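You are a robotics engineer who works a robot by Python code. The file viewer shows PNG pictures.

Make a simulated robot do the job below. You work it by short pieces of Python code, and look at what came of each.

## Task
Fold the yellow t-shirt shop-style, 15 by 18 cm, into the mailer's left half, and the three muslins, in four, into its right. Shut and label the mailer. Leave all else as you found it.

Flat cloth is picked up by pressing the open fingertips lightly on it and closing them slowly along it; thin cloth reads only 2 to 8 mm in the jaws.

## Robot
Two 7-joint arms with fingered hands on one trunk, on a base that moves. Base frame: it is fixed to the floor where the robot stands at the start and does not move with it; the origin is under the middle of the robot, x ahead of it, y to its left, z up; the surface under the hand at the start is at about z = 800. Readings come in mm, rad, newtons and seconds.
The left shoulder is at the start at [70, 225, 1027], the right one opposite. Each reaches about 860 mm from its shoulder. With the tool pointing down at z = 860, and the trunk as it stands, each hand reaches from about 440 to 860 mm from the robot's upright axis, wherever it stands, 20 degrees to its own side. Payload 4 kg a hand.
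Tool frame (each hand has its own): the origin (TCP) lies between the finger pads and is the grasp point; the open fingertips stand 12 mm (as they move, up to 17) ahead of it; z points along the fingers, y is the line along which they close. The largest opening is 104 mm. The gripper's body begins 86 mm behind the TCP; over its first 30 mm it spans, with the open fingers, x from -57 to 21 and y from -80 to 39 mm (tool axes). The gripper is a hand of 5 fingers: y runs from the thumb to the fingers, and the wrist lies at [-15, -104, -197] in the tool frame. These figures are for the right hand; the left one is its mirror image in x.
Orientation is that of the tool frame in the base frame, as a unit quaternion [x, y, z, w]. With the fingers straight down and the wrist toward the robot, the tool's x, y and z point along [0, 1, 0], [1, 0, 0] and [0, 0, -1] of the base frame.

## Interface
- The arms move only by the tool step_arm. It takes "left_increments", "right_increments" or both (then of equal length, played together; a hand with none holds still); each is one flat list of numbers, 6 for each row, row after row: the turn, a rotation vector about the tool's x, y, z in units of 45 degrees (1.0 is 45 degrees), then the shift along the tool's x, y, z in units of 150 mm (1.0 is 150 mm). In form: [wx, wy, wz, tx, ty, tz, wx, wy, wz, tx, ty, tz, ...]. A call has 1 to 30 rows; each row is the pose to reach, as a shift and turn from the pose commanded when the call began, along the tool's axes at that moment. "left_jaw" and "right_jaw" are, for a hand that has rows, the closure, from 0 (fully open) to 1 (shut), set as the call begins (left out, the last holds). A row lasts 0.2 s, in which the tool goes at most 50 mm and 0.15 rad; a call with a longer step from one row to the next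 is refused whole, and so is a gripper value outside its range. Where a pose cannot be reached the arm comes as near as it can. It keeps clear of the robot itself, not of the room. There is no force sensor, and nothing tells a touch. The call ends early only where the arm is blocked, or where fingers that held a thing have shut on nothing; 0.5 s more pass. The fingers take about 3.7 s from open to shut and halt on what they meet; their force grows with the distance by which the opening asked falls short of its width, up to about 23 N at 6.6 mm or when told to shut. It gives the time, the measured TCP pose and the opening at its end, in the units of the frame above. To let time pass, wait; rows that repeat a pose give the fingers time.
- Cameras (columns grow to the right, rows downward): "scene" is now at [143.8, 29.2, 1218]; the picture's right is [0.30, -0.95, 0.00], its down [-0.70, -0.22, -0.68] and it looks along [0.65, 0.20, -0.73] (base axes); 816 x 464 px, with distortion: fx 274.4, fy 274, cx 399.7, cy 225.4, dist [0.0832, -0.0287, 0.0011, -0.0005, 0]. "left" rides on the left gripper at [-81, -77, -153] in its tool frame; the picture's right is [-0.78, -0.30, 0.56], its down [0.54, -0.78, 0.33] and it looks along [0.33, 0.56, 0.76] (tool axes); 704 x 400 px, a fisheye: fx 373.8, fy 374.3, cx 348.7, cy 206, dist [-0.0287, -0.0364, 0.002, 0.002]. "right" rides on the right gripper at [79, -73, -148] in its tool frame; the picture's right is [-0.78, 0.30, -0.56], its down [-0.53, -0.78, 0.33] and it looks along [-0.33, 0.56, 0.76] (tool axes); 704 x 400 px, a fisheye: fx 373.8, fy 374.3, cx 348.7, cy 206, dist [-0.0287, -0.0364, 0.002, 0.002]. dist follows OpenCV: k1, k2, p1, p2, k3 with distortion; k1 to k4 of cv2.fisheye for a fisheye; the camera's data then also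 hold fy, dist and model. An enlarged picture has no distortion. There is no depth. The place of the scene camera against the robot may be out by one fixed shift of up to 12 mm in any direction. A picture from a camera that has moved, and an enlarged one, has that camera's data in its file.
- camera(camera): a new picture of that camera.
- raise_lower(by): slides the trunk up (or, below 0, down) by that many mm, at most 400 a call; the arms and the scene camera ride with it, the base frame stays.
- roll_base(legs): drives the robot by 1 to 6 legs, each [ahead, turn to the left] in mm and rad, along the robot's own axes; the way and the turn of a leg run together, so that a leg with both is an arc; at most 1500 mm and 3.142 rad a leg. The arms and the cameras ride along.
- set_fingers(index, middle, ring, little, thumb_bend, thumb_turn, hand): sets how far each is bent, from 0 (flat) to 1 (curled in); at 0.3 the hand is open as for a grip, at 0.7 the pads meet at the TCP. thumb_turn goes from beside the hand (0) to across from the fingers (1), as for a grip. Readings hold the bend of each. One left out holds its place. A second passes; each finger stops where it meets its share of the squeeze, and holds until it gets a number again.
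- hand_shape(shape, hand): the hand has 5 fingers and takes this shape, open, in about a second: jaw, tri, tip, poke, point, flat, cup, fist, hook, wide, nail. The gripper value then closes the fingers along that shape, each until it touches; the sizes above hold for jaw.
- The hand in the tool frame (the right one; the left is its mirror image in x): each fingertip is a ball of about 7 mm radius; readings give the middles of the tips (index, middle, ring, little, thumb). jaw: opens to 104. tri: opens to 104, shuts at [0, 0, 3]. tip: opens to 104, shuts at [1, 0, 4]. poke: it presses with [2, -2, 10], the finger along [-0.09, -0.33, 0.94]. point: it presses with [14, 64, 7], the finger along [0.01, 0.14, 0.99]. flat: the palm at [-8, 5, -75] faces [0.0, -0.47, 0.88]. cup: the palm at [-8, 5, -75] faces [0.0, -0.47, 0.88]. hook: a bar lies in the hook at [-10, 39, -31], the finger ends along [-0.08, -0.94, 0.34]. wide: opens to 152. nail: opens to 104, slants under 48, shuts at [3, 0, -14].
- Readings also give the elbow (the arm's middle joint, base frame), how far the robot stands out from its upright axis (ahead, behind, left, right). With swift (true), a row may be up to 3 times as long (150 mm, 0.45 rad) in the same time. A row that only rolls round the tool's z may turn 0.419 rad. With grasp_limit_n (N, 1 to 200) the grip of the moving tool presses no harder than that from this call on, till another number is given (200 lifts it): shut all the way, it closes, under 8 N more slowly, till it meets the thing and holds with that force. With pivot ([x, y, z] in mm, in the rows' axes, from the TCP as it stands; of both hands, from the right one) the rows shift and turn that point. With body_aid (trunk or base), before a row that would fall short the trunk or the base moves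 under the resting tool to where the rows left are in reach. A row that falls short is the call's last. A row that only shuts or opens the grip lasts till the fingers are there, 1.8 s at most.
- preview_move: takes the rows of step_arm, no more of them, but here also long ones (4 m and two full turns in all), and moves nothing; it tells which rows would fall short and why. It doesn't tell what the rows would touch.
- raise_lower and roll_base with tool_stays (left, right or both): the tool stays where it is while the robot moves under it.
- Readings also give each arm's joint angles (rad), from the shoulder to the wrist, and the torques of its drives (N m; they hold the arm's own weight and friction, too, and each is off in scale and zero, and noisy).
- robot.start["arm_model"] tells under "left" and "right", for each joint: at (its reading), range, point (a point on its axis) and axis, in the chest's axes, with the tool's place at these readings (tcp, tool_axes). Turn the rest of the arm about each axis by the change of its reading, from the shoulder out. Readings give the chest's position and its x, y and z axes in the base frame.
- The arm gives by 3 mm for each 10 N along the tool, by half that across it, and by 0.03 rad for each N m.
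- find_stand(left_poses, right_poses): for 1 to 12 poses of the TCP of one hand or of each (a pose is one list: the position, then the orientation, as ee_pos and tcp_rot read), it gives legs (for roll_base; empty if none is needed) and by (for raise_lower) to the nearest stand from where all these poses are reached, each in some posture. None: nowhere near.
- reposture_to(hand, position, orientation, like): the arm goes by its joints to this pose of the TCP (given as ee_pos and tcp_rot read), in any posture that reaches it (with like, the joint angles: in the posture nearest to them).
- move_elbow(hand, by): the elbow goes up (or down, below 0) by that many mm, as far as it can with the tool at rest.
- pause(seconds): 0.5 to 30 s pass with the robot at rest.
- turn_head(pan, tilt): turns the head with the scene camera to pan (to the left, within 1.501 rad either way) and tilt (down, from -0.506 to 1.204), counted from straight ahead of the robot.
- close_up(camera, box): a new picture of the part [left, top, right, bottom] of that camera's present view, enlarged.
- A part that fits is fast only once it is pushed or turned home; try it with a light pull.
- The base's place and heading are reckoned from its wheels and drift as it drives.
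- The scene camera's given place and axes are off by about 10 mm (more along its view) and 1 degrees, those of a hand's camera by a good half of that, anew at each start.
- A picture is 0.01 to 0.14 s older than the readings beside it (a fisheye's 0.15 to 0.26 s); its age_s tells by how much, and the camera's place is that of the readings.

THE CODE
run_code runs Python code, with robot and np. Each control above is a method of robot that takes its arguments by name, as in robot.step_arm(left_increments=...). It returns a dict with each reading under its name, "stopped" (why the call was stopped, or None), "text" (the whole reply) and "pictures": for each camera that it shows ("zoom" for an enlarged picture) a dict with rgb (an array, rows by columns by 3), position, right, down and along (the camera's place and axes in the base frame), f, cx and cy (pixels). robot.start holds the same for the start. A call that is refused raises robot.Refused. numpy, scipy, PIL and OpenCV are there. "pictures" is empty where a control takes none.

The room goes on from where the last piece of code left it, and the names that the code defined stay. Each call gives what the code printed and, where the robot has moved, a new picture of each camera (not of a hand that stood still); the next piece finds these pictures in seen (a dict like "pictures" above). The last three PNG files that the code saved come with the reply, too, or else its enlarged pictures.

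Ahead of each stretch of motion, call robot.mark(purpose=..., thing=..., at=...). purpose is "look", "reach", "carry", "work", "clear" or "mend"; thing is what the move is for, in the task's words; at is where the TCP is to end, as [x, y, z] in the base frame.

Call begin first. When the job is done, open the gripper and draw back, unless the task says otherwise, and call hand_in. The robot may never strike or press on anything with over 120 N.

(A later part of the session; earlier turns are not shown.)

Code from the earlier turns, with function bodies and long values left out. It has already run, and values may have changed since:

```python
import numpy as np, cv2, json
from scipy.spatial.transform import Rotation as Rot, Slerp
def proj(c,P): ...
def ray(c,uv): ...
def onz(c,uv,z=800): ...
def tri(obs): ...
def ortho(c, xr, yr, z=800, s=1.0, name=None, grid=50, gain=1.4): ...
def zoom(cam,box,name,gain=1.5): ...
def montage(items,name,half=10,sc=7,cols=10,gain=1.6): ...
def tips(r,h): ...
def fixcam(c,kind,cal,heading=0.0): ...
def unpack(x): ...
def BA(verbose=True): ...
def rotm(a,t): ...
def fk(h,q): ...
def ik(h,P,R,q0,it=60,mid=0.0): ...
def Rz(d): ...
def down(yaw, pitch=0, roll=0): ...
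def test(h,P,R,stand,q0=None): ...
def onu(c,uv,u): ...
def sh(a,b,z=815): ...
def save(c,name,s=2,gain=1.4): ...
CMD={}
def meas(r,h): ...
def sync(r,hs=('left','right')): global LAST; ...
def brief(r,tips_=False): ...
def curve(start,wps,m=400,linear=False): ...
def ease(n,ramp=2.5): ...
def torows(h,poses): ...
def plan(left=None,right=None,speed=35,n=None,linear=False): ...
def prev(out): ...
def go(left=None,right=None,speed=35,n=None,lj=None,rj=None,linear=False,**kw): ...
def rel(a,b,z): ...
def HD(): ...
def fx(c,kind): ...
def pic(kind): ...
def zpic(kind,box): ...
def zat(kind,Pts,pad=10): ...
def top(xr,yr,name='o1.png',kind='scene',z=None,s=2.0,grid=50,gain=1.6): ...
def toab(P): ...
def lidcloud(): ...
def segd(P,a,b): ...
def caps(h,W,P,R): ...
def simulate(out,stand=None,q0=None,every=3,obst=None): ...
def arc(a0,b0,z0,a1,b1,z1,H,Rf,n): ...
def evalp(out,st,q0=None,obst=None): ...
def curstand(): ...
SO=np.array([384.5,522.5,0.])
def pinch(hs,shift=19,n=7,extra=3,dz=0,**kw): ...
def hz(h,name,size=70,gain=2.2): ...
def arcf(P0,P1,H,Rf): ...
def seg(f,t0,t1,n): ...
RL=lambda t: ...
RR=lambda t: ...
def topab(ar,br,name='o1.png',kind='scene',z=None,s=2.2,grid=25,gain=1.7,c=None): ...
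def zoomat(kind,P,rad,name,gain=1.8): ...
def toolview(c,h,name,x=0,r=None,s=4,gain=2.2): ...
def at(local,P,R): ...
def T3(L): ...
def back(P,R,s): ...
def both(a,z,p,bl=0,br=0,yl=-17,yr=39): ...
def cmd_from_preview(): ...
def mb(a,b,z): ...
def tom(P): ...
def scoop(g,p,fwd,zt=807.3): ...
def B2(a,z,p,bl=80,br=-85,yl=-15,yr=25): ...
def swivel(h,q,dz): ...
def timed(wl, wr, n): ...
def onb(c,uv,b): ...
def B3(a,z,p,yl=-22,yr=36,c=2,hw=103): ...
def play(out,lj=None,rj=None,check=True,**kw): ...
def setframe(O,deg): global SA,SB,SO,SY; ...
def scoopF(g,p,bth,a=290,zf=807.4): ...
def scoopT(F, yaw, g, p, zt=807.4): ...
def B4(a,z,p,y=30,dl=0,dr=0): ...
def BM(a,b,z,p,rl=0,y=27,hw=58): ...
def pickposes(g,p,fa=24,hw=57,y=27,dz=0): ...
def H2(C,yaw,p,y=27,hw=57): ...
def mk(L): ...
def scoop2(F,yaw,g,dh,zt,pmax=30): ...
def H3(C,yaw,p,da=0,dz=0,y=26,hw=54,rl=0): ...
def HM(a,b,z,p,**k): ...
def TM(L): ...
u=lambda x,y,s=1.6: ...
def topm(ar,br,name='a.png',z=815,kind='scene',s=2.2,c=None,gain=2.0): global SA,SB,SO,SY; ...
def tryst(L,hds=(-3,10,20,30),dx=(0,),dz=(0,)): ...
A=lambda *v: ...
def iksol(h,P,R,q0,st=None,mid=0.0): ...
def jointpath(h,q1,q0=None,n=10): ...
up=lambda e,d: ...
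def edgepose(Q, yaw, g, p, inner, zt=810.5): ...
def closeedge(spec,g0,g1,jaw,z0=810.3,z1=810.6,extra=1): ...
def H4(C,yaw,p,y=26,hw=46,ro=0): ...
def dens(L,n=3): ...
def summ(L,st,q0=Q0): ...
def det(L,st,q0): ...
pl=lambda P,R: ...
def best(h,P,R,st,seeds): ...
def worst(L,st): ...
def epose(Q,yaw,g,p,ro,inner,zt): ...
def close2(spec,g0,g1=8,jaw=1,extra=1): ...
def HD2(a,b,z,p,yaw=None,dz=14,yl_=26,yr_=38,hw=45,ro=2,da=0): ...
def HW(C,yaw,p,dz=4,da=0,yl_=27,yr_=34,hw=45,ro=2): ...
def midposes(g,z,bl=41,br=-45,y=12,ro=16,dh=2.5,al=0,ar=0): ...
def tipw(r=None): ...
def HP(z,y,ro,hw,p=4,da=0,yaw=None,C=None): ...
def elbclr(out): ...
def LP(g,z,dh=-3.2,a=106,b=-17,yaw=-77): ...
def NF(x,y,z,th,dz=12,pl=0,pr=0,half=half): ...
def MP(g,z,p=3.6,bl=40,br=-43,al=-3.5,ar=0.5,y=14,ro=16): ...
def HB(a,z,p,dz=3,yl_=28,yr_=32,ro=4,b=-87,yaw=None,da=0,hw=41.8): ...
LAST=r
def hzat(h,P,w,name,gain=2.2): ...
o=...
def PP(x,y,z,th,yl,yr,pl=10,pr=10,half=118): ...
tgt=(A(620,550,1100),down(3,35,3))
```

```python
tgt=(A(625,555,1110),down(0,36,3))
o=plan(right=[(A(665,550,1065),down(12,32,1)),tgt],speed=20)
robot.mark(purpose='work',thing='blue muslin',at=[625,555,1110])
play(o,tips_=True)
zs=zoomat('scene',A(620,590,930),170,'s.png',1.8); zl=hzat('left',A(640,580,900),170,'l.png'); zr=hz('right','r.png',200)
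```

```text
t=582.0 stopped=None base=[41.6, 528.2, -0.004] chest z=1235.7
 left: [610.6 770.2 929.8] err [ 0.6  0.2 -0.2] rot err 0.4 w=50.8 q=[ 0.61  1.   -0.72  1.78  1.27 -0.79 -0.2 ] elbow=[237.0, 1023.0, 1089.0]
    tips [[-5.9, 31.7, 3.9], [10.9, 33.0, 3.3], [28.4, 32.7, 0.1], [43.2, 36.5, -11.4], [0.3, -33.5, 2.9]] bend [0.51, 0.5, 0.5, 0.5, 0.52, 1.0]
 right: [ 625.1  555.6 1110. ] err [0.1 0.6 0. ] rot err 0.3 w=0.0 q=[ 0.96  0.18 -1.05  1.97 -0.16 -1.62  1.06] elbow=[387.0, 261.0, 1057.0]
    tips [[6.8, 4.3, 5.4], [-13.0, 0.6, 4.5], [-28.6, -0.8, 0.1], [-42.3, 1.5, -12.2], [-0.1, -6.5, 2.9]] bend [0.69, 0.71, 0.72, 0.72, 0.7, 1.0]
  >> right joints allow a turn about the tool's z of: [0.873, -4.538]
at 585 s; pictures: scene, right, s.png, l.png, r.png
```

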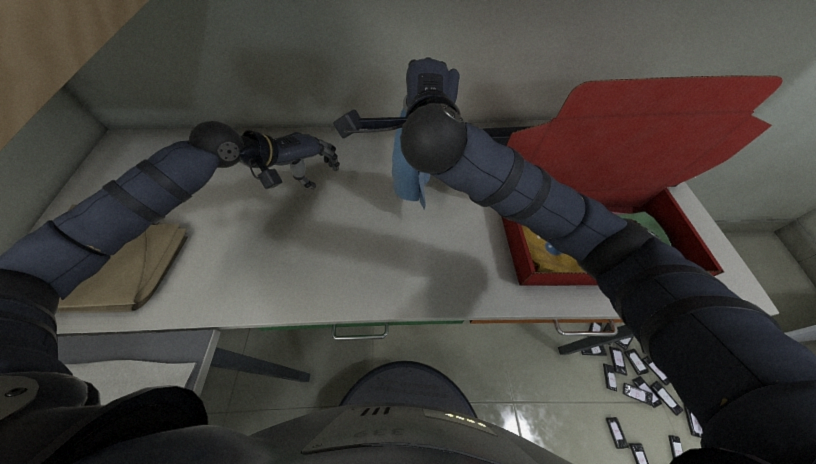

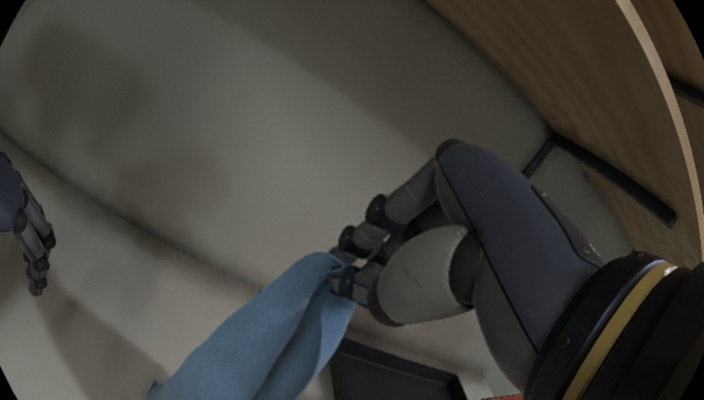

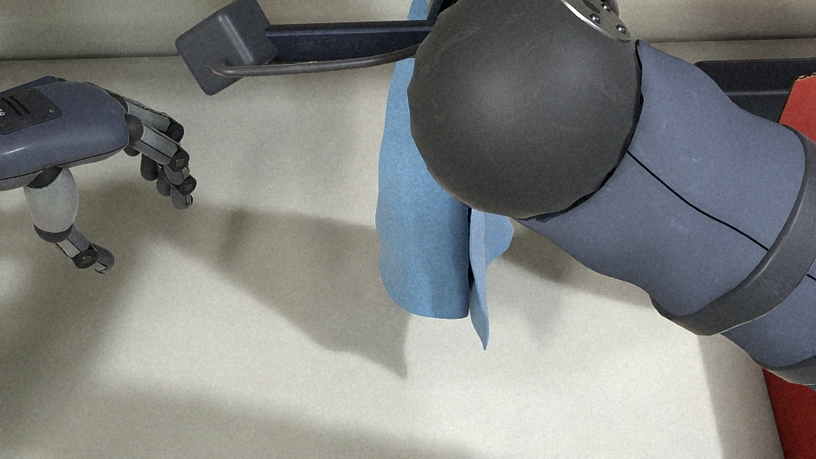

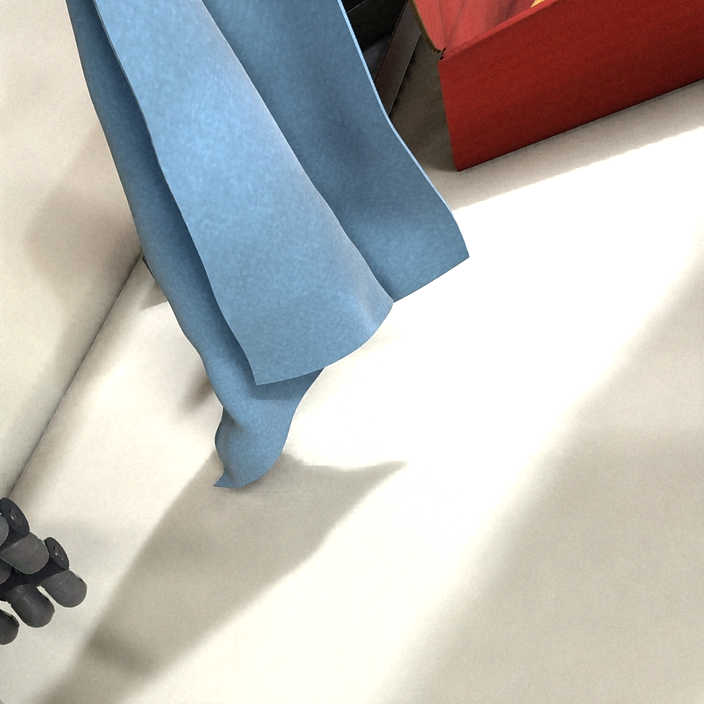

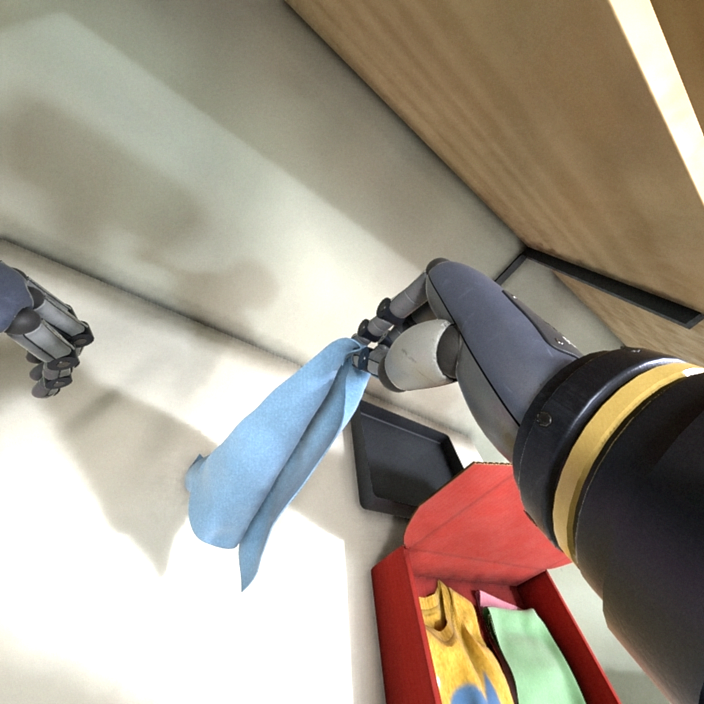

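```python
T3([('C3',[(zl,(468,257)),(zs,(487,350)),(zr,(243,590))]),('C2',[(zl,(256,384)),(zs,(377,222))]),('C2b',[(zl,(256,384)),(zr,(188,489))]),('bend',[(zl,(392,303)),(zs,(455,319)),(zr,(225,547))])])
print(onz(zl,(214,486),802)[0])
for nm,uv in (('C2',(256,384)),('edge up',(205,265)),('edge up2',(160,165)),('bottom',(325,366))):
    v=ray(zl,uv)[0]; p=np.array(zl['position'])
    print(nm,[ (p+v*t).round().tolist() for t in (330,350,370,390)],[proj(zs,p+v*t).round().tolist() for t in (330,350,370,390)],[proj(zr,p+v*t).round().tolist() for t in (330,350,370,390)])
zs2=zoomat('scene',A(610,585,900),70,'s.png',1.8); zr2=hzat('right',A(610,585,880),45,'r.png')
```

```text
C3 ab [ 27.5 -19.7] xyz [565.5 526.8 879.6] [0.5 3.7 3.3]
C2 ab [96.5 64.5] xyz [634.5 611.  905.2] [9.8 9.8]
C2b ab [85.3 62. ] xyz [623.3 608.5 896.1] [5.1 5.1]
bend ab [50.8  5.4] xyz [588.8 551.9 881.5] [1.3 3.2 2.4]
[707.7   610.822 802.   ]
C2 [[660.0, 577.0, 864.0], [671.0, 565.0, 852.0], [682.0, 554.0, 840.0], [693.0, 542.0, 828.0]] [[428.0, 251.0], [444.0, 251.0], [460.0, 251.0], [475.0, 251.0]] [[224.0, 474.0], [233.0, 473.0], [242.0, 472.0], [249.0, 472.0]]
edge up [[678.0, 546.0, 925.0], [691.0, 532.0, 917.0], [703.0, 519.0, 909.0], [715.0, 505.0, 901.0]] [[474.0, 175.0], [494.0, 172.0], [512.0, 169.0], [530.0, 167.0]] [[278.0, 438.0], [287.0, 437.0], [295.0, 437.0], [303.0, 436.0]]
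edge up2 [[687.0, 530.0, 974.0], [700.0, 516.0, 969.0], [713.0, 501.0, 964.0], [725.0, 487.0, 958.0]] [[502.0, 114.0], [524.0, 108.0], [545.0, 102.0], [565.0, 96.0]] [[312.0, 412.0], [321.0, 411.0], [330.0, 410.0], [337.0, 409.0]]
bottom [[628.0, 559.0, 855.0], [637.0, 546.0, 843.0], [646.0, 534.0, 830.0], [656.0, 521.0, 818.0]] [[449.0, 293.0], [466.0, 295.0], [483.0, 297.0], [499.0, 298.0]] [[224.0, 514.0], [233.0, 513.0], [242.0, 513.0], [250.0, 512.0]]
at 585 s; pictures: s.png, r.png
```

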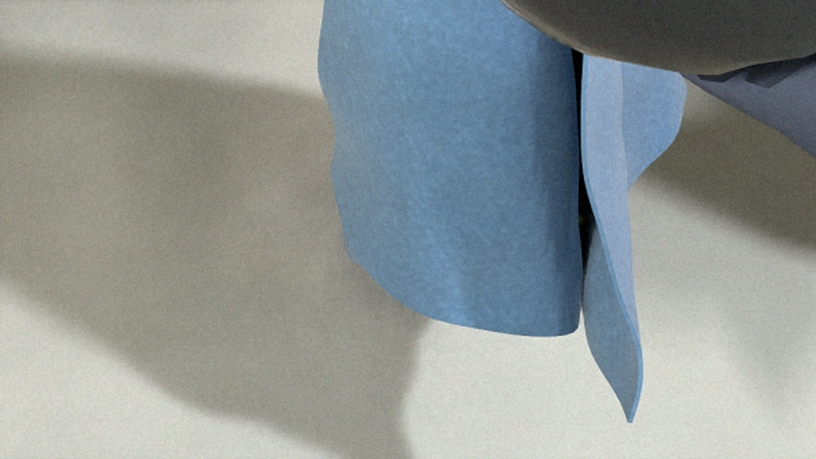

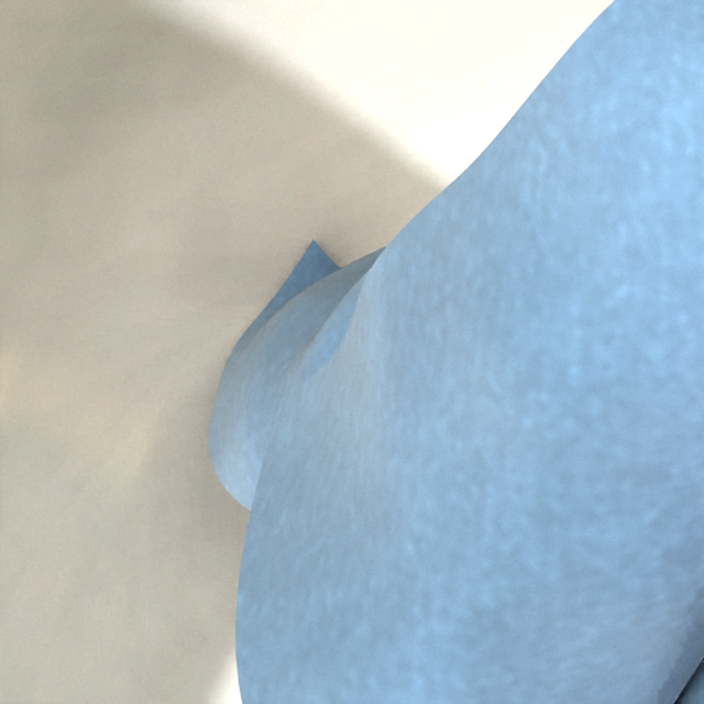

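```python
def shake(yawz,elev,tilt=0):
    # left hand: fingers along yawz, dipping by elev; tool y (thumb->fingers) to the left, tilted up by tilt
    z=Rz(yawz)@np.array([np.cos(np.radians(elev)),0,-np.sin(np.radians(elev))]); y=Rz(yawz)@np.array([0,1.,0]); x=np.cross(y,z)
    R=np.stack([x,y,z],1); return R@Rot.from_euler('z',tilt,degrees=True).as_matrix()
print((shake(-40,20,20)).round(2))
for yr,yy in ((0,555),(-25,600),(-35,600),(-25,640),(-40,570)):
    o=plan(right=[(A(635,yy,1110),down(yr,36,3))]); print('right',yr,yy,evalp(o,curstand())[0],prev(o)[:60].split('\n')[0])
for y in (560,620):
  for yawz in (-30,-45,-60):
    for elev in (15,35):
      for tilt in (0,30):
        R=shake(yawz,elev,tilt); P=A(585,y,885)
        o=plan(left=[(P-R[:,2]*60,R),(P,R)]); r=evalp(o,curstand())
        print(y,yawz,elev,tilt,r[0]['left'],r[2]['left'].round(2))
```

```text
[[-0.03  0.69  0.72]
 [ 0.47  0.64 -0.6 ]
 [-0.88  0.32 -0.34]]
right 0 555 {'right': [0, (0.39, 6), (130, 'upper-lid')]} every row is in reach
right -25 600 {'right': [0, (0.1, 6), (129, 'upper-lid')]} every row is in reach
right -35 600 {'right': [0, (0.04, 6), (125, 'cam-cab')]} every row is in reach
right -25 640 {'right': [0, (0.08, 2), (105, 'cam-cab')]} every row is in reach
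right -40 570 {'right': [0, (0.03, 6), (129, 'upper-lid')]} every row is in reach
560 -30 15 0 [0, (0.02, 2), (96, 'wrist-cab')] [-0.17 -0.18 -0.42  1.74 -1.28 -0.6   2.49]
560 -30 15 30 [0, (0.03, 2), (97, 'wrist-cab')] [-0.24 -0.37 -0.13  1.63  0.16  0.26  0.44]
560 -30 35 0 [0, (0.25, 2), (96, 'wrist-cab')] [-0.01 -0.11 -0.55  1.84 -0.86 -1.07  2.  ]
560 -30 35 30 [0, (0.17, 2), (97, 'wrist-cab')] [-0.17 -0.18 -0.37  1.83 -0.99 -0.51  1.58]
560 -45 15 0 [0, (0.09, 2), (96, 'wrist-cab')] [-0.22 -0.31 -0.14  1.81 -0.12 -0.26  1.19]
560 -45 15 30 [0, (0.39, 2), (97, 'wrist-cab')] [-0.14 -0.01 -0.31  1.66  0.51  0.15  0.43]
560 -45 35 0 [0, (0.32, 4), (96, 'wrist-cab')] [-0.04 -0.04 -0.44  1.92 -0.51 -0.88  1.65]
560 -45 35 30 [0, (0.36, 2), (97, 'wrist-cab')] [-0.13 -0.04 -0.31  1.87 -0.27 -0.41  1.  ]
560 -60 15 0 [0, (0.41, 2), (96, 'wrist-cab')] [-0.11  0.01 -0.24  1.8   0.38 -0.35  1.  ]
560 -60 15 30 [0, (0.4, 2), (97, 'wrist-cab')] [-0.09 -0.   -0.16  1.62  1.91 -0.35 -0.92]
560 -60 35 0 [0, (0.39, 4), (96, 'wrist-cab')] [ 0.03  0.14 -0.43  1.92 -0.07 -0.81  1.4 ]
560 -60 35 30 [0, (0.48, 4), (97, 'wrist-cab')] [ 0.    0.24 -0.41  1.83  0.29 -0.38  0.74]
620 -30 15 0 [0, (0.02, 2), (96, 'wrist-cab')] [-0.26 -0.36 -0.1   1.84 -0.93 -0.27  1.98]
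620 -30 15 30 [0, (0.18, 2), (97, 'wrist-cab')] [-0.24 -0.23 -0.1   1.7   0.28  0.2   0.47]
620 -30 35 0 [0, (0.27, 4), (96, 'wrist-cab')] [-0.09 -0.08 -0.39  1.94 -0.73 -0.97  1.84]
620 -30 35 30 [0, (0.23, 2), (97, 'wrist-cab')] [-0.21 -0.17 -0.2   1.91 -0.65 -0.41  1.25]
620 -45 15 0 [0, (0.23, 2), (96, 'wrist-cab')] [-0.22 -0.17 -0.08  1.87  0.13 -0.31  1.09]
620 -45 15 30 [0, (0.52, 4), (97, 'wrist-cab')] [-0.14  0.19 -0.32  1.7   0.77  0.18  0.35]
620 -45 35 0 [0, (0.31, 4), (96, 'wrist-cab')] [-0.08  0.05 -0.31  1.99 -0.32 -0.85  1.54]
620 -45 35 30 [0, (0.38, 4), (96, 'wrist-cab')] [-0.14  0.09 -0.23  1.92 -0.02 -0.4   0.89]
620 -60 15 0 [0, (0.56, 4), (96, 'wrist-cab')] [-0.12  0.16 -0.19  1.83  0.6  -0.35  0.94]
620 -60 15 30 [0, (0.5, 2), (97, 'wrist-cab')] [-0.1   0.1  -0.08  1.63  1.97 -0.42 -0.88]
620 -60 35 0 [0, (0.38, 4), (96, 'wrist-cab')] [-0.    0.28 -0.34  1.97  0.1  -0.77  1.36]
620 -60 35 30 [0, (0.5, 4), (96, 'wrist-cab')] [-0.02  0.4  -0.35  1.85  0.52 -0.33  0.66]
at 585 s; pictures: scene
```

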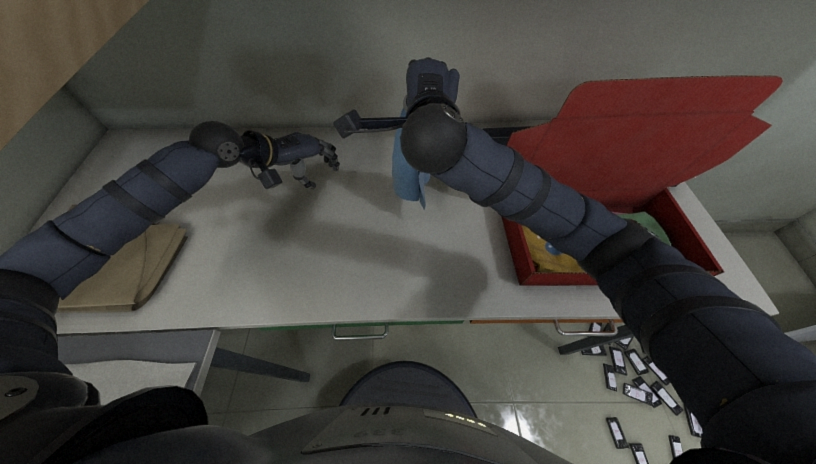

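```python
for tgt in ((A(590,620,1140),down(95,30,0)),(A(570,640,1140),down(100,30,0)),(A(560,630,1140),down(110,35,0))):
    o=plan(right=[(A(605,585,1130),down(48,34,2)),tgt],speed=20)
    print(len(o['right']),evalp(o,curstand()),prev(o)[:150].split('\n')[0])
```

```text
27 ({'right': [0, (0.4, 6), (77, 'fore-lid')]}, (999, ''), {'right': array([ 1.232,  0.273, -0.928,  1.344,  1.911, -1.135, -0.812])}) every row is in reach
28 ({'right': [0, (0.4, 6), (87, 'fore-lid')]}, (999, ''), {'right': array([ 1.232,  0.22 , -0.93 ,  1.33 ,  1.929, -1.176, -0.844])}) every row is in reach
31 ({'right': [0, (0.4, 6), (69, 'fore-lid')]}, (999, ''), {'right': array([ 1.189,  0.165, -0.839,  1.21 ,  2.038, -1.353, -1.034])}) every row is in reach
at 585 s; pictures: scene
```

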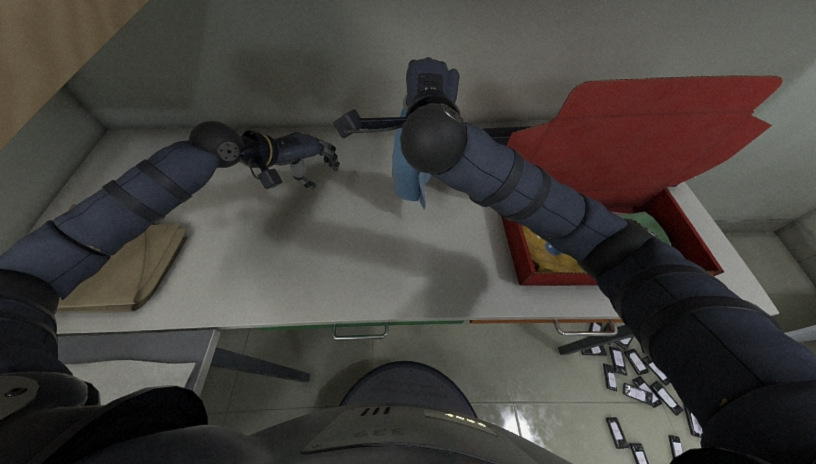

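```python
tgt=(A(585,615,1145),down(98,32,0)); Lw=(A(560,790,925),down(-25,8,-45))
o=plan(right=[(A(605,585,1130),down(48,34,2)),tgt],left=[Lw],n=18)
print(evalp(o,curstand()))
robot.mark(purpose='reach',thing='blue muslin',at=[550,650,915])
play(o,lj=0.62,tips_=True)
zs=zoomat('scene',A(570,620,950),150,'s.png',1.8); zl=hzat('left',A(570,620,920),130,'l.png'); zr=hzat('right',A(570,620,920),110,'r.png')
```

```text
({'left': [0, (0.74, 4), (95, 'wrist-cab')], 'right': [0, (0.4, 6), (72, 'fore-lid')]}, (146, 'cam-cam'), {'left': array([ 0.386,  0.962, -0.457,  1.488,  2.017, -1.006, -0.358]), 'right': array([ 1.231,  0.279, -0.921,  1.326,  1.985, -1.164, -0.88 ])})
t=589.6 stopped=None base=[41.6, 528.2, -0.004] chest z=1236.3
 left: [560.9 790.3 924. ] err [ 0.9  0.3 -1. ] rot err 0.1 w=37.8 q=[ 0.43  1.   -0.54  1.48  2.08 -0.97 -0.39] elbow=[209.0, 1025.0, 1073.0]
    tips [[-5.5, 27.3, 4.1], [10.9, 26.8, 4.3], [28.0, 27.4, 0.3], [42.5, 29.8, -12.4], [-0.1, -27.2, 3.8]] bend [0.55, 0.55, 0.55, 0.55, 0.56, 1.0]
 right: [ 585.2  615.  1144.6] err [ 0.2  0.  -0.4] rot err 0.2 w=0.0 q=[ 1.23  0.28 -0.92  1.33  1.98 -1.16 -0.88] elbow=[419.0, 226.0, 1141.0]
    tips [[6.9, 4.0, 4.0], [-13.5, 2.6, 4.7], [-28.6, -0.8, 0.1], [-42.3, 1.5, -12.2], [-0.7, -4.9, 2.5]] bend [0.7, 0.71, 0.72, 0.72, 0.7, 1.0]
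  >> left joints allow a turn about the tool's z of: [1.396, -3.316] | right joints allow a turn about the tool's z of: [4.014, -1.222]
at 593 s; pictures: scene, right, left, s.png, l.png, r.png
```

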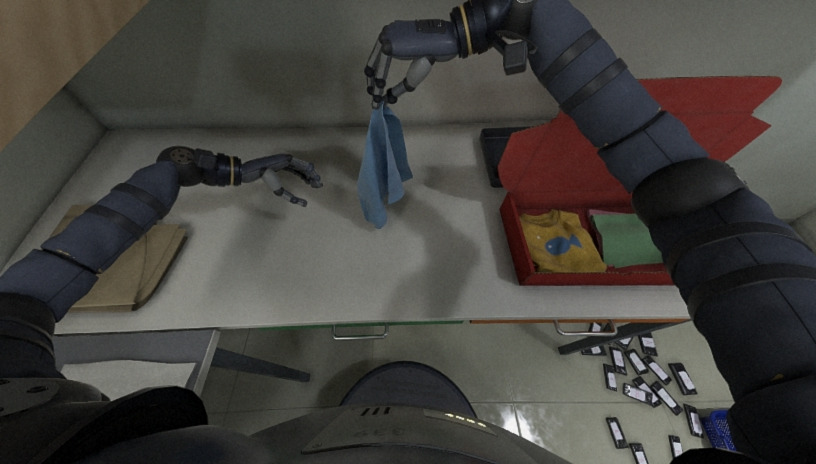

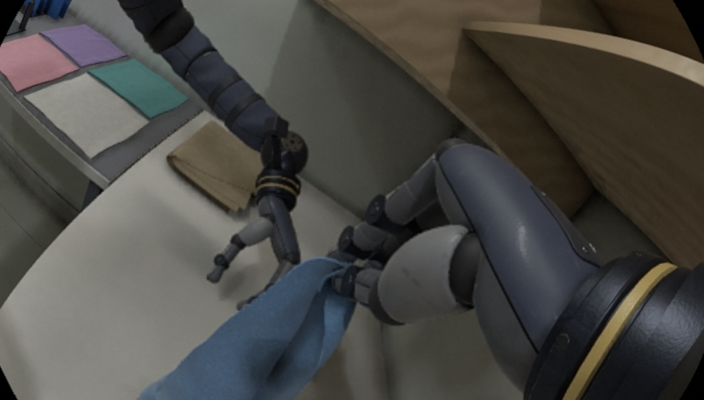

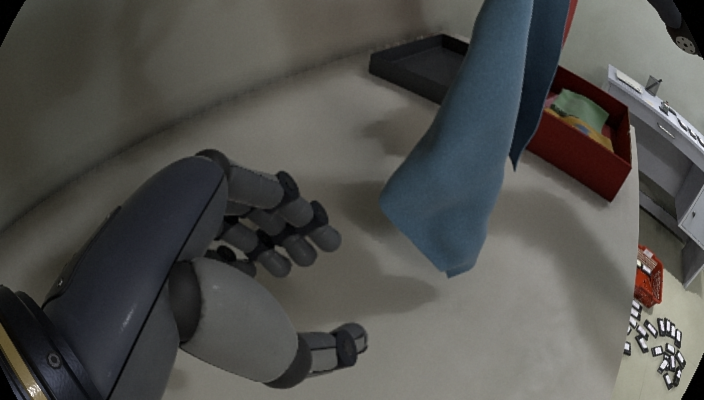

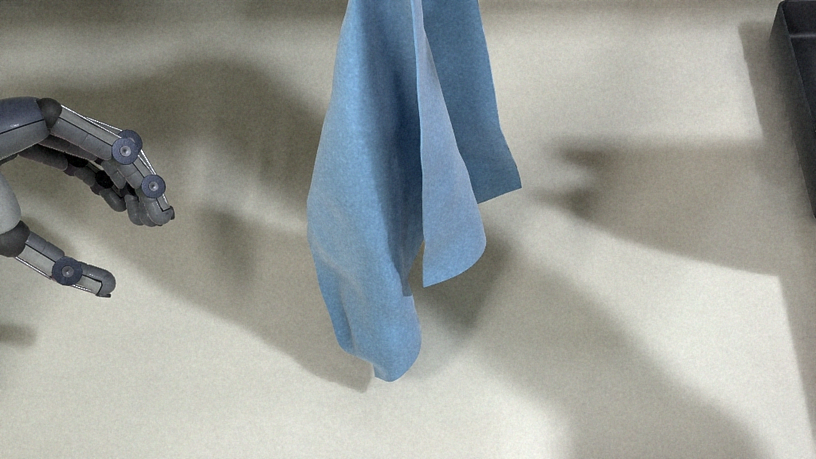

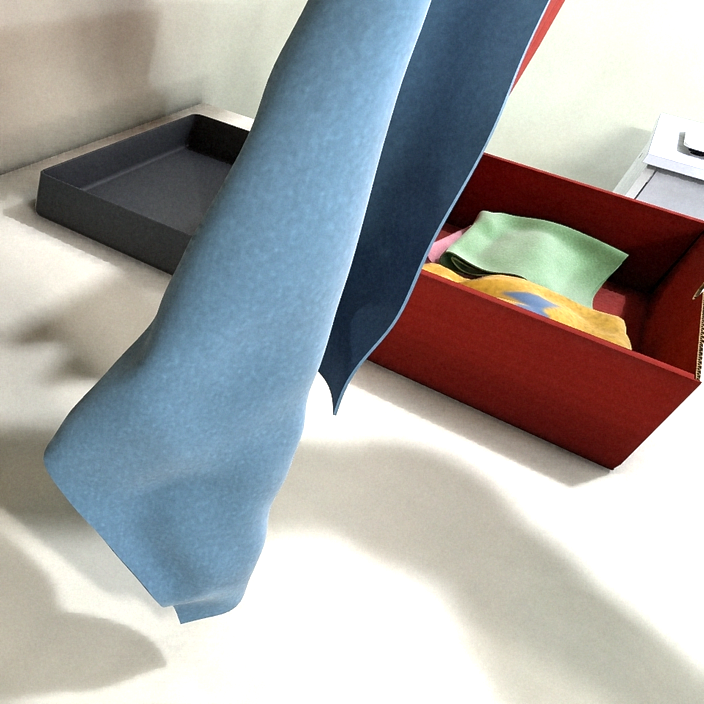

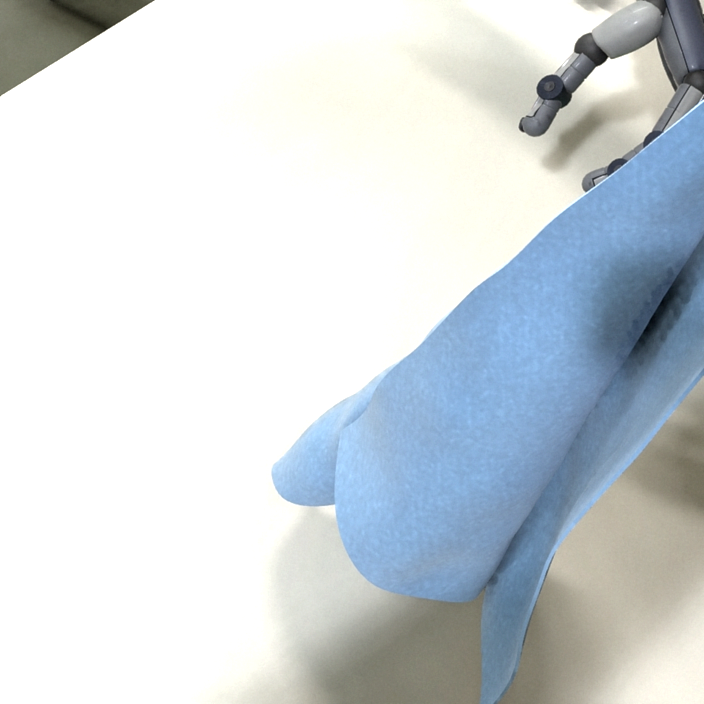

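```python
X,e=tri([(zl,(335,414)),(zs,(423,287))]); print('C2',X.round(1),e, np.linalg.norm(X-CMD['right'][0]))
def alongcurve(c1,uv,c2,poly):
    v=ray(c1,uv)[0]; p=np.array(c1['position']); best=None; poly=np.array(poly,float)
    pts=np.concatenate([np.linspace(a,b,40) for a,b in zip(poly[:-1],poly[1:])])
    for t in np.arange(150,900,1.0):
        d=np.linalg.norm(pts-proj(c2,p+v*t),axis=1).min()
        if best is None or d<best[0]: best=(d,p+v*t)
    return best[1].round(1),round(best[0],1)
edgeS=[(423,287),(424,240),(421,215),(423,180),(418,140),(415,60),(412,0)]
for uv in ((350,380),(380,345),(405,308),(432,240),(490,135)): print(uv,alongcurve(zl,uv,zs,edgeS))
botS=[(423,287),(455,277),(478,260),(486,240)]
botR=[(338,445),(336,520),(350,565),(390,592),(460,601),(482,590)]
for uv in botS: print('bottom',uv,alongcurve(zs,uv,zr,botR))
print('C3',tri([(zs,(521,188)),(zr,(490,715))]))
print('C4',tri([(zs,(375,378)),(zl,(180,623))]))
print('main fold near silhouette', alongcurve(zl,(305,420),zs,[(415,60),(410,200),(402,270),(405,295),(420,330)]), alongcurve(zl,(340,290),zs,[(395,60),(385,200),(390,270),(405,295)]))
zl2=hzat('left',X+[0,0,20],45,'l.png'); zs2=zoomat('scene',X,60,'s.png',1.8)
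```

```text
C2 [543.6 607.6 921.8] [1.2224337623019568, 1.2224337623021437] 227.16656449030526
(350, 380) (array([544.3, 606.6, 936. ]), np.float64(0.4))
(380, 345) (array([541.4, 605.4, 952.9]), np.float64(0.4))
(405, 308) (array([540.7, 604. , 968.1]), np.float64(0.6))
(432, 240) (array([544. , 604.4, 991.8]), np.float64(0.8))
(490, 135) (array([ 544.7,  603.2, 1024.2]), np.float64(0.5))
bottom (423, 287) (array([617.4, 620.6, 823.4]), np.float64(0.3))
bottom (455, 277) (array([582.2, 593.2, 884.1]), np.float64(0.3))
bottom (478, 260) (array([566.7, 577.1, 922.7]), np.float64(6.6))
bottom (486, 240) (array([573.1, 572.9, 933.9]), np.float64(0.4))
C3 (array([631.148, 557.972, 919.1  ]), [3.2933291535802263, 3.2933291535804337])
C4 (array([549.544, 646.735, 807.419]), [0.44111067616237587, 0.4411106761623199])
main fold near silhouette (array([548.9, 619.7, 919.6]), np.float64(0.3)) (array([557.3, 627.2, 974.2]), np.float64(1.0))
at 593 s; pictures: l.png, s.png
```

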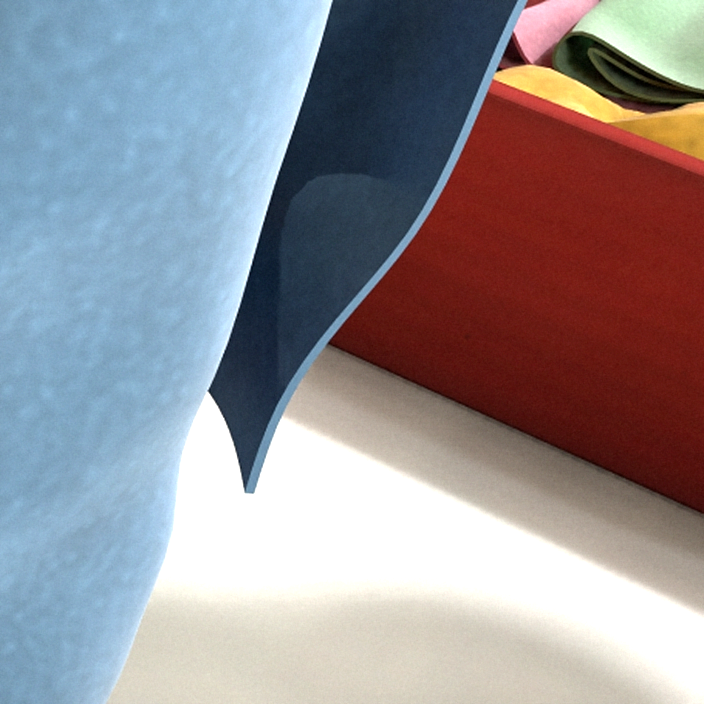

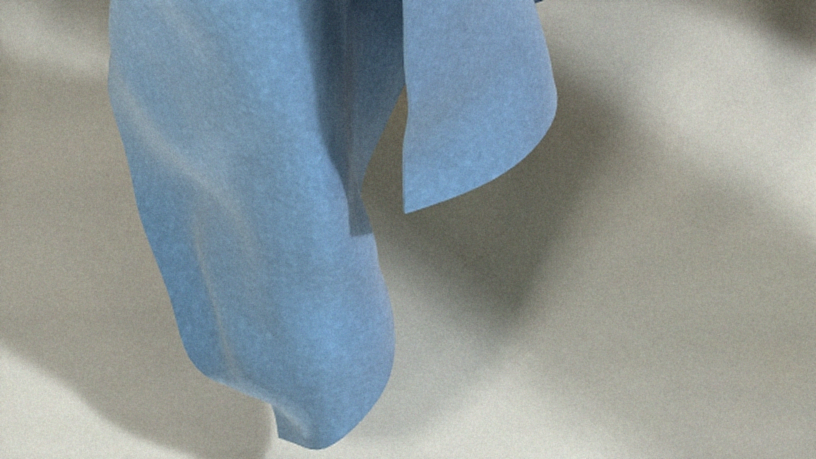

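```python
Rg=shake(-44,22,0); Pc=A(550,594,938)+Rg[:,1]*4; Pg=Pc-Rg[:,2]*3.6
pre=(Pg-Rg[:,2]*38,Rg)
o=plan(left=[(Pg-Rg[:,2]*110+[0,25,-15],shake(-58,30,10)),pre],speed=25)
q=simulate(o); print(q,len(o['left']),prev(o)[:200])
print(evalp(plan(left=[pre,(Pg,Rg)]),curstand()))
```

```text
2 | l e0 m0.77(q5) elb[ 159. 1046. 1089.] clr 137 cam-cab
 5 | l e0 m0.47(q4) elb[ 116. 1067. 1131.] clr 134 fore-cab
 8 | l e0 m0.26(q4) elb[ 142. 1079. 1182.] clr 126 fore-cab
11 | l e0 m0.13(q4) elb[ 157. 1065. 1134.] clr 154 fore-cab
14 | l e0 m0.16(q4) elb[ 188. 1020. 1054.] clr 162 upper-cab
17 | l e0 m0.25(q4) elb[ 208.  970. 1005.] clr 167 upper-cab
{'left': array([ 0.346,  0.772, -1.135,  2.26 ,  2.555,  1.213, -0.446])} 18 every row is in reach
left fingertips at the last pose, as now bent (base frame): [[548.0, 639.0, 958.0], [544.0, 644.0, 942.0], [536.0, 651.0, 928.0], [526.0, 664.0, 918.0], [508.0, 602.0, 952.0]]
({'left': [0, (0.24, 4), (135, 'fore-cab')]}, (999, ''), {'left': array([-0.266, -0.128, -0.26 ,  2.139, -0.319, -0.642,  1.451])})
at 593 s; pictures: scene
```

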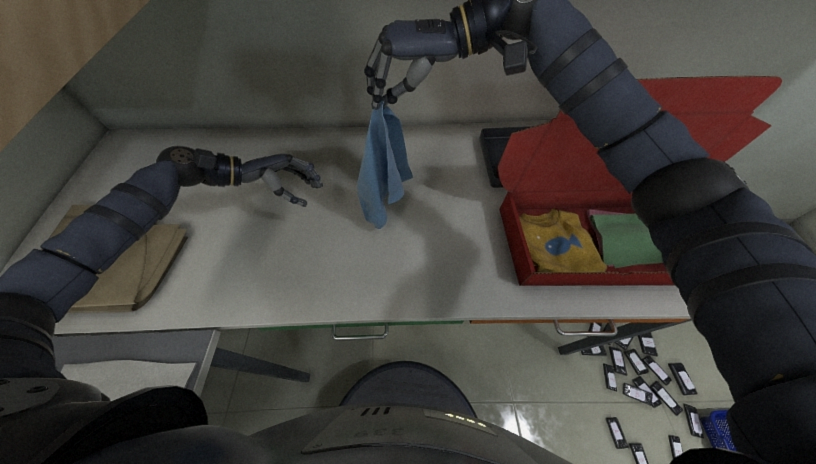

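```python
R0=CMD['left'][1]
sl=Slerp([0,1],Rot.from_matrix([R0,Rg]))
for via in (A(520,715,945),A(510,690,950)):
    o=plan(left=[(via,sl(0.5).as_matrix()),pre],speed=25)
    st=curstand(); Rc=Rz(st[2]); oo=np.array([st[0],st[1],st[3]]); q=np.array(LAST['left_joint angles'])
    for P,R in o['left']:
        q,ep,er,pts=ik('left',Rc.T@(P-oo),Rc.T@R,q); print(q.round(2),(pts@Rc.T+oo)[3].round())
    print(prev(o)[:200])
```

```text
[ 0.4   1.   -0.52  1.51  2.07 -0.95 -0.37] [ 205. 1026. 1072.]
[ 0.34  1.02 -0.49  1.57  2.07 -0.88 -0.32] [ 193. 1030. 1072.]
[ 0.25  1.05 -0.45  1.66  2.05 -0.76 -0.25] [ 176. 1035. 1074.]
[ 0.16  1.07 -0.42  1.75  2.03 -0.64 -0.17] [ 161. 1040. 1077.]
[ 0.09  1.1  -0.4   1.84  1.98 -0.51 -0.07] [ 149. 1044. 1082.]
[ 0.05  1.13 -0.43  1.92  1.91 -0.37  0.06] [ 142. 1049. 1091.]
[ 0.07  1.19 -0.53  1.99  1.75 -0.2   0.29] [ 143. 1057. 1107.]
[-0.01  1.15 -0.47  2.05  1.15 -0.18  0.88] [ 133. 1052. 1094.]
[-0.14  0.98 -0.28  2.1   0.9  -0.31  1.05] [ 108. 1025. 1048.]
[-0.2   0.82 -0.19  2.15  0.74 -0.42  1.12] [  89.  992. 1009.]
[-0.24  0.66 -0.14  2.19  0.6  -0.51  1.17] [ 74. 955. 977.]
[-0.26  0.52 -0.12  2.22  0.46 -0.58  1.2 ] [ 62. 915. 953.]
[-0.27  0.37 -0.12  2.25  0.33 -0.64  1.23] [ 51. 873. 935.]
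[-0.29  0.24 -0.13  2.27  0.2  -0.67  1.25] [ 42. 829. 923.]
[-0.31  0.1  -0.15  2.27  0.06 -0.69  1.27] [ 34. 785. 917.]
[-0.33 -0.03 -0.18  2.27 -0.08 -0.68  1.3 ] [ 26. 742. 918.]
[-0.34 -0.09 -0.2   2.26 -0.18 -0.67  1.34] [ 23. 720. 921.]
[-0.34 -0.11 -0.21  2.26 -0.21 -0.67  1.36] [ 22. 714. 922.]
every row is in reach
left fingertips at the last pose, as now bent (base frame): [[548.0, 639.0, 958.0], [544.0, 644.0, 942.0], [536.0, 651.0, 928.0], [526.0, 664.0, 918.0], [508.0, 602.0, 952.0]]
[ 0.4   1.   -0.52  1.51  2.07 -0.94 -0.36] [ 204. 1026. 1072.]
[ 0.34  1.02 -0.49  1.59  2.06 -0.87 -0.31] [ 192. 1030. 1072.]
[ 0.25  1.06 -0.46  1.7   2.03 -0.73 -0.22] [ 175. 1036. 1075.]
[ 0.17  1.09 -0.45  1.81  1.99 -0.59 -0.11] [ 161. 1042. 1081.]
[ 0.11  1.12 -0.46  1.9   1.91 -0.45  0.02] [ 151. 1047. 1088.]
[ 0.11  1.17 -0.53  1.99  1.77 -0.29  0.23] [ 148. 1053. 1101.]
[ 0.14  1.21 -0.64  2.06  1.27 -0.16  0.77] [ 150. 1058. 1111.]
[-0.06  1.06 -0.4   2.12  0.92 -0.28  1.05] [ 124. 1038. 1068.]
[-0.16  0.9  -0.28  2.17  0.75 -0.39  1.14] [ 103. 1010. 1027.]
[-0.2   0.75 -0.21  2.21  0.61 -0.49  1.19] [ 86. 977. 994.]
[-0.24  0.61 -0.18  2.24  0.48 -0.56  1.23] [ 71. 941. 968.]
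[-0.26  0.48 -0.17  2.26  0.36 -0.62  1.26] [ 58. 903. 947.]
[-0.28  0.35 -0.17  2.28  0.24 -0.65  1.28] [ 47. 864. 932.]
[-0.3   0.22 -0.18  2.29  0.12 -0.68  1.29] [ 38. 824. 923.]
[-0.32  0.1  -0.19  2.29  0.   -0.69  1.31] [ 30. 784. 918.]
[-0.33 -0.01 -0.21  2.27 -0.12 -0.68  1.34] [ 25. 746. 918.]
[-0.34 -0.07 -0.22  2.26 -0.21 -0.68  1.38] [ 24. 727. 920.]
[-0.34 -0.08 -0.23  2.26 -0.24 -0.67  1.4 ] [ 24. 722. 920.]
every row is in reach
left fingertips at the last pose, as now bent (base frame): [[548.0, 639.0, 958.0], [544.0, 644.0, 942.0], [536.0, 651.0, 928.0], [526.0, 664.0, 918.0], [508.0, 602.0, 952.0]]
at 593 s; pictures: scene
```

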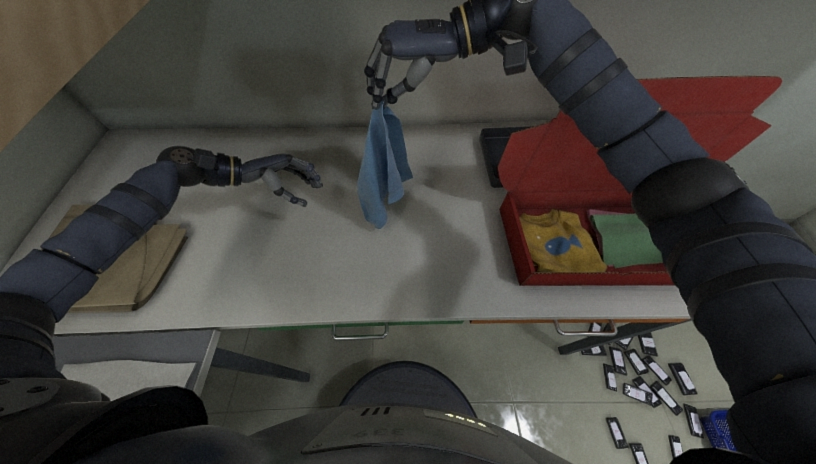

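```python
Rg=shake(-47,28,0); Pc=A(550,594,938)+Rg[:,1]*3.5; Pg=Pc-Rg[:,2]*3.6
pre=(Pg-Rg[:,2]*36,Rg)
o=plan(left=[(A(522,715,955),shake(-85,42,0)),pre],speed=25)
st=curstand(); Rc=Rz(st[2]); oo=np.array([st[0],st[1],st[3]]); q=np.array(LAST['left_joint angles']); qs=[]
for P,R in o['left']:
    q,ep,er,pts=ik('left',Rc.T@(P-oo),Rc.T@R,q); qs.append(q)
print(np.array(qs).round(2)[::2]); print(evalp({'left':o['left'],'right':[CMD['right']]*len(o['left'])},curstand())[:2])
if max(q[5] for q in qs)<-0.3:
    play(o,lj=0.79,tips_=True)
    zs=zoomat('scene',A(545,610,940),80,'s.png',1.8); zl=hzat('left',A(545,600,935),90,'l.png')
```

```text
[[ 0.4   1.01 -0.53  1.51  2.07 -0.94 -0.36]
 [ 0.3   1.09 -0.5   1.71  1.98 -0.74 -0.12]
 [ 0.27  1.19 -0.58  1.93  1.73 -0.5   0.3 ]
 [ 0.28  1.22 -0.65  2.09  1.14 -0.43  1.02]
 [ 0.12  1.08 -0.51  2.19  0.66 -0.56  1.46]
 [-0.    0.87 -0.41  2.27  0.34 -0.73  1.64]
 [-0.07  0.62 -0.4   2.3   0.06 -0.87  1.72]
 [-0.13  0.38 -0.43  2.3  -0.22 -0.94  1.77]
 [-0.15  0.28 -0.44  2.29 -0.33 -0.95  1.79]]
({'left': [0, (0.2, 4), (110, 'fore-cab')], 'right': [0, (0.68, 2), (72, 'fore-lid')]}, (148, 'cam-fing'))
t=596.2 stopped=None base=[41.6, 528.2, -0.004] chest z=1236.3
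 left: [529.4 622.7 956.7] err [0.7 0.7 0.1] rot err 0.3 w=20.6 q=[-0.12  0.34 -0.47  2.29 -0.33 -0.97  1.85] elbow=[96.0, 854.0, 922.0]
    tips [[-5.6, 17.3, 4.9], [11.6, 18.6, 3.2], [26.7, 17.4, -0.3], [43.1, 20.3, -12.1], [0.9, -18.0, 3.1]] bend [0.61, 0.62, 0.62, 0.61, 0.62, 1.0]
 right: [ 585.8  615.1 1144.5] err [ 0.8  0.1 -0.5] rot err 0.2 w=0.0 q=[ 1.23  0.28 -0.92  1.32  1.98 -1.16 -0.88] elbow=[419.0, 226.0, 1141.0]
    tips [[6.9, 4.0, 4.0], [-13.5, 2.6, 4.7], [-28.6, -0.8, 0.1], [-42.3, 1.5, -12.2], [-0.7, -4.9, 2.5]] bend [0.7, 0.71, 0.72, 0.72, 0.7, 1.0]
  >> left joints allow a turn about the tool's z of: [5.585, -1.047]
at 597 s; pictures: scene, left, s.png, l.png
```

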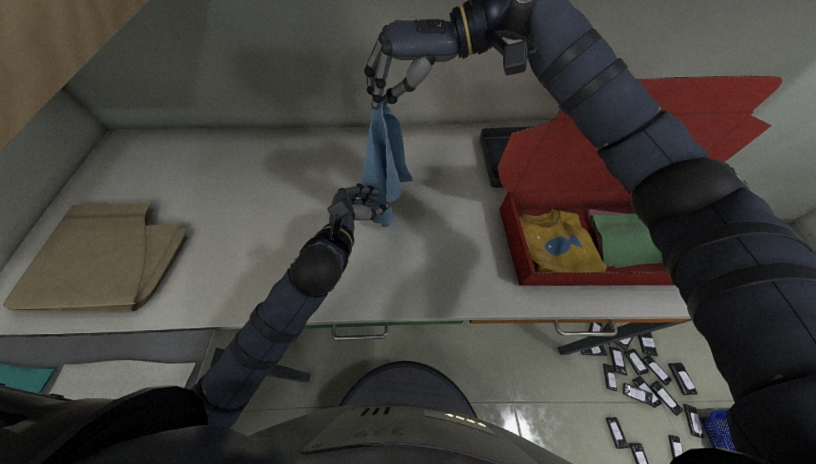

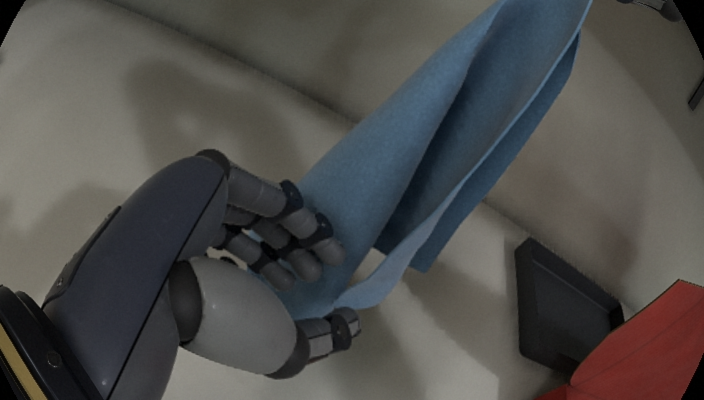

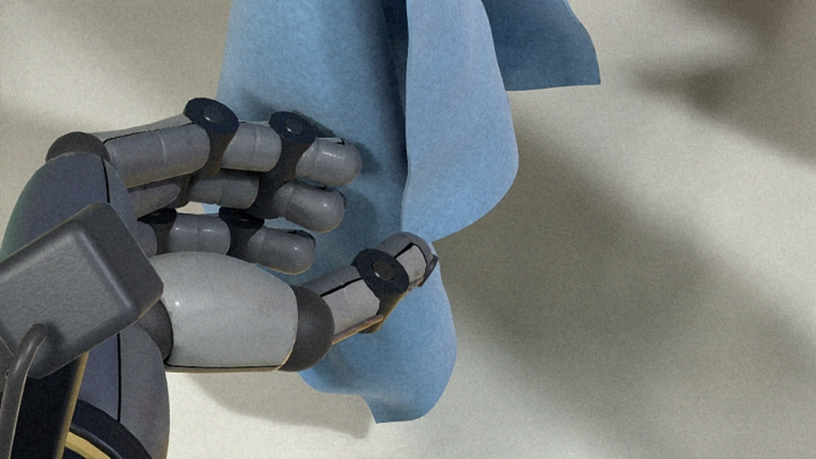

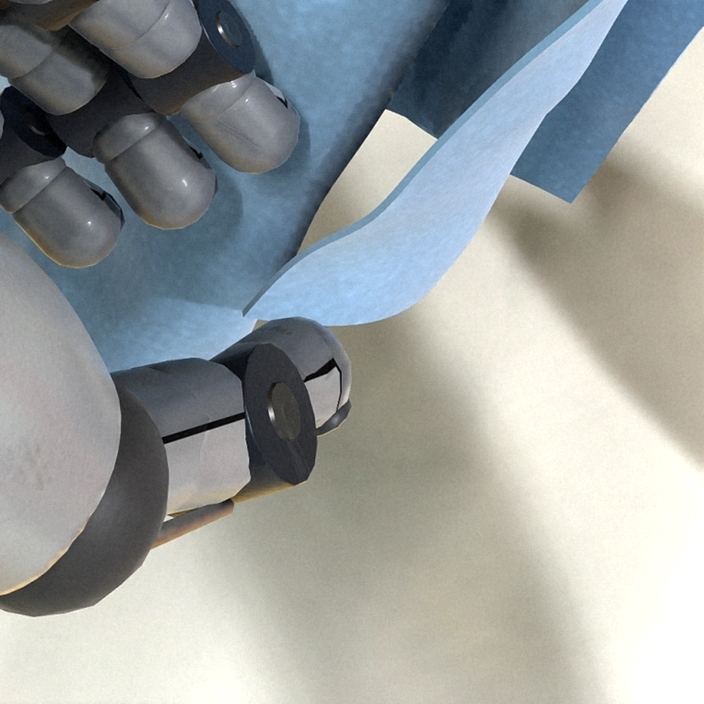

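```python
P,R=meas(LAST,'left')
edgeS=[(403,245),(403,232),(404,205),(409,175),(406,130),(408,60),(407,0)]
for uv in ((245,314),(298,257),(378,208),(450,128),(545,45)):
    X,e=alongcurve(zl,uv,zs,edgeS); print(uv,X,e,'tool',(R.T@(X-P)).round(1))
for uv in ((330,325),(390,315),(430,285)):
    X,e=alongcurve(zl,uv,zs,[(403,245),(440,238),(475,220),(505,195),(518,165)]); print('bottom',uv,X,e,'tool',(R.T@(X-P)).round(1))
```

```text
(245, 314) [544.1 612.9 921. ] 12.2 tool [23.4  4.3 31.9]
(298, 257) [548.  611.8 936.7] 0.3 tool [ 7.9  6.3 27.6]
(378, 208) [544.  608.5 961.8] 0.4 tool [-14.1   1.   15.6]
(450, 128) [545.6 608.3 982.1] 0.4 tool [-32.6   2.    7.1]
(545, 45) [ 545.1  606.6 1004. ] 0.3 tool [-52.3   0.4  -2.4]
bottom (330, 325) [542.7 601.4 933.4] 0.3 tool [ 9.  -4.6 32.7]
bottom (390, 315) [556.8 590.8 926.4] 0.4 tool [ 7.  -1.4 51.3]
bottom (430, 285) [574.8 583.4 918.1] 0.3 tool [ 6.   6.8 70.8]
at 597 s; pictures: none, as the robot has not moved
```

```python
Pg=P+R@np.array([-6.5,0,34])
go(left=[(Pg,Rg)],n=5,show=False)
zl=hz('left','l.png',80)
play({'left':[(Pg,Rg)]*4},lj=1,tips_=True)
zs=zoomat('scene',A(545,610,940),80,'s.png',1.8); zl=hz('left','l2.png',80)
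```

```text
t=600.1 stopped=None base=[41.6, 528.2, -0.004] chest z=1236.7
 left: [552.  598.6 946.3] err [ 0.2  0.2 -0.2] rot err 0.3 w=0.0 q=[-0.05  0.26 -0.52  2.18 -0.37 -0.96  1.85] elbow=[117.0, 831.0, 915.0]
    tips [[-5.9, 3.8, 4.6], [13.4, 1.3, 4.2], [27.4, -0.1, 1.0], [41.9, 1.1, -12.5], [1.3, -7.5, 4.2]] bend [0.69, 0.71, 0.72, 0.72, 0.7, 1.0]
 right: [ 585.7  615.  1144.5] err [ 0.7  0.  -0.5] rot err 0.2 w=0.0 q=[ 1.23  0.28 -0.92  1.32  1.98 -1.16 -0.88] elbow=[419.0, 226.0, 1141.0]
    tips [[6.9, 4.0, 4.0], [-13.5, 2.6, 4.7], [-28.6, -0.8, 0.1], [-42.3, 1.5, -12.2], [-0.7, -4.9, 2.5]] bend [0.7, 0.71, 0.72, 0.72, 0.7, 1.0]
  >> left joints allow a turn about the tool's z of: [5.585, -0.873]
at 601 s; pictures: scene, left, l.png, s.png, l2.png
```

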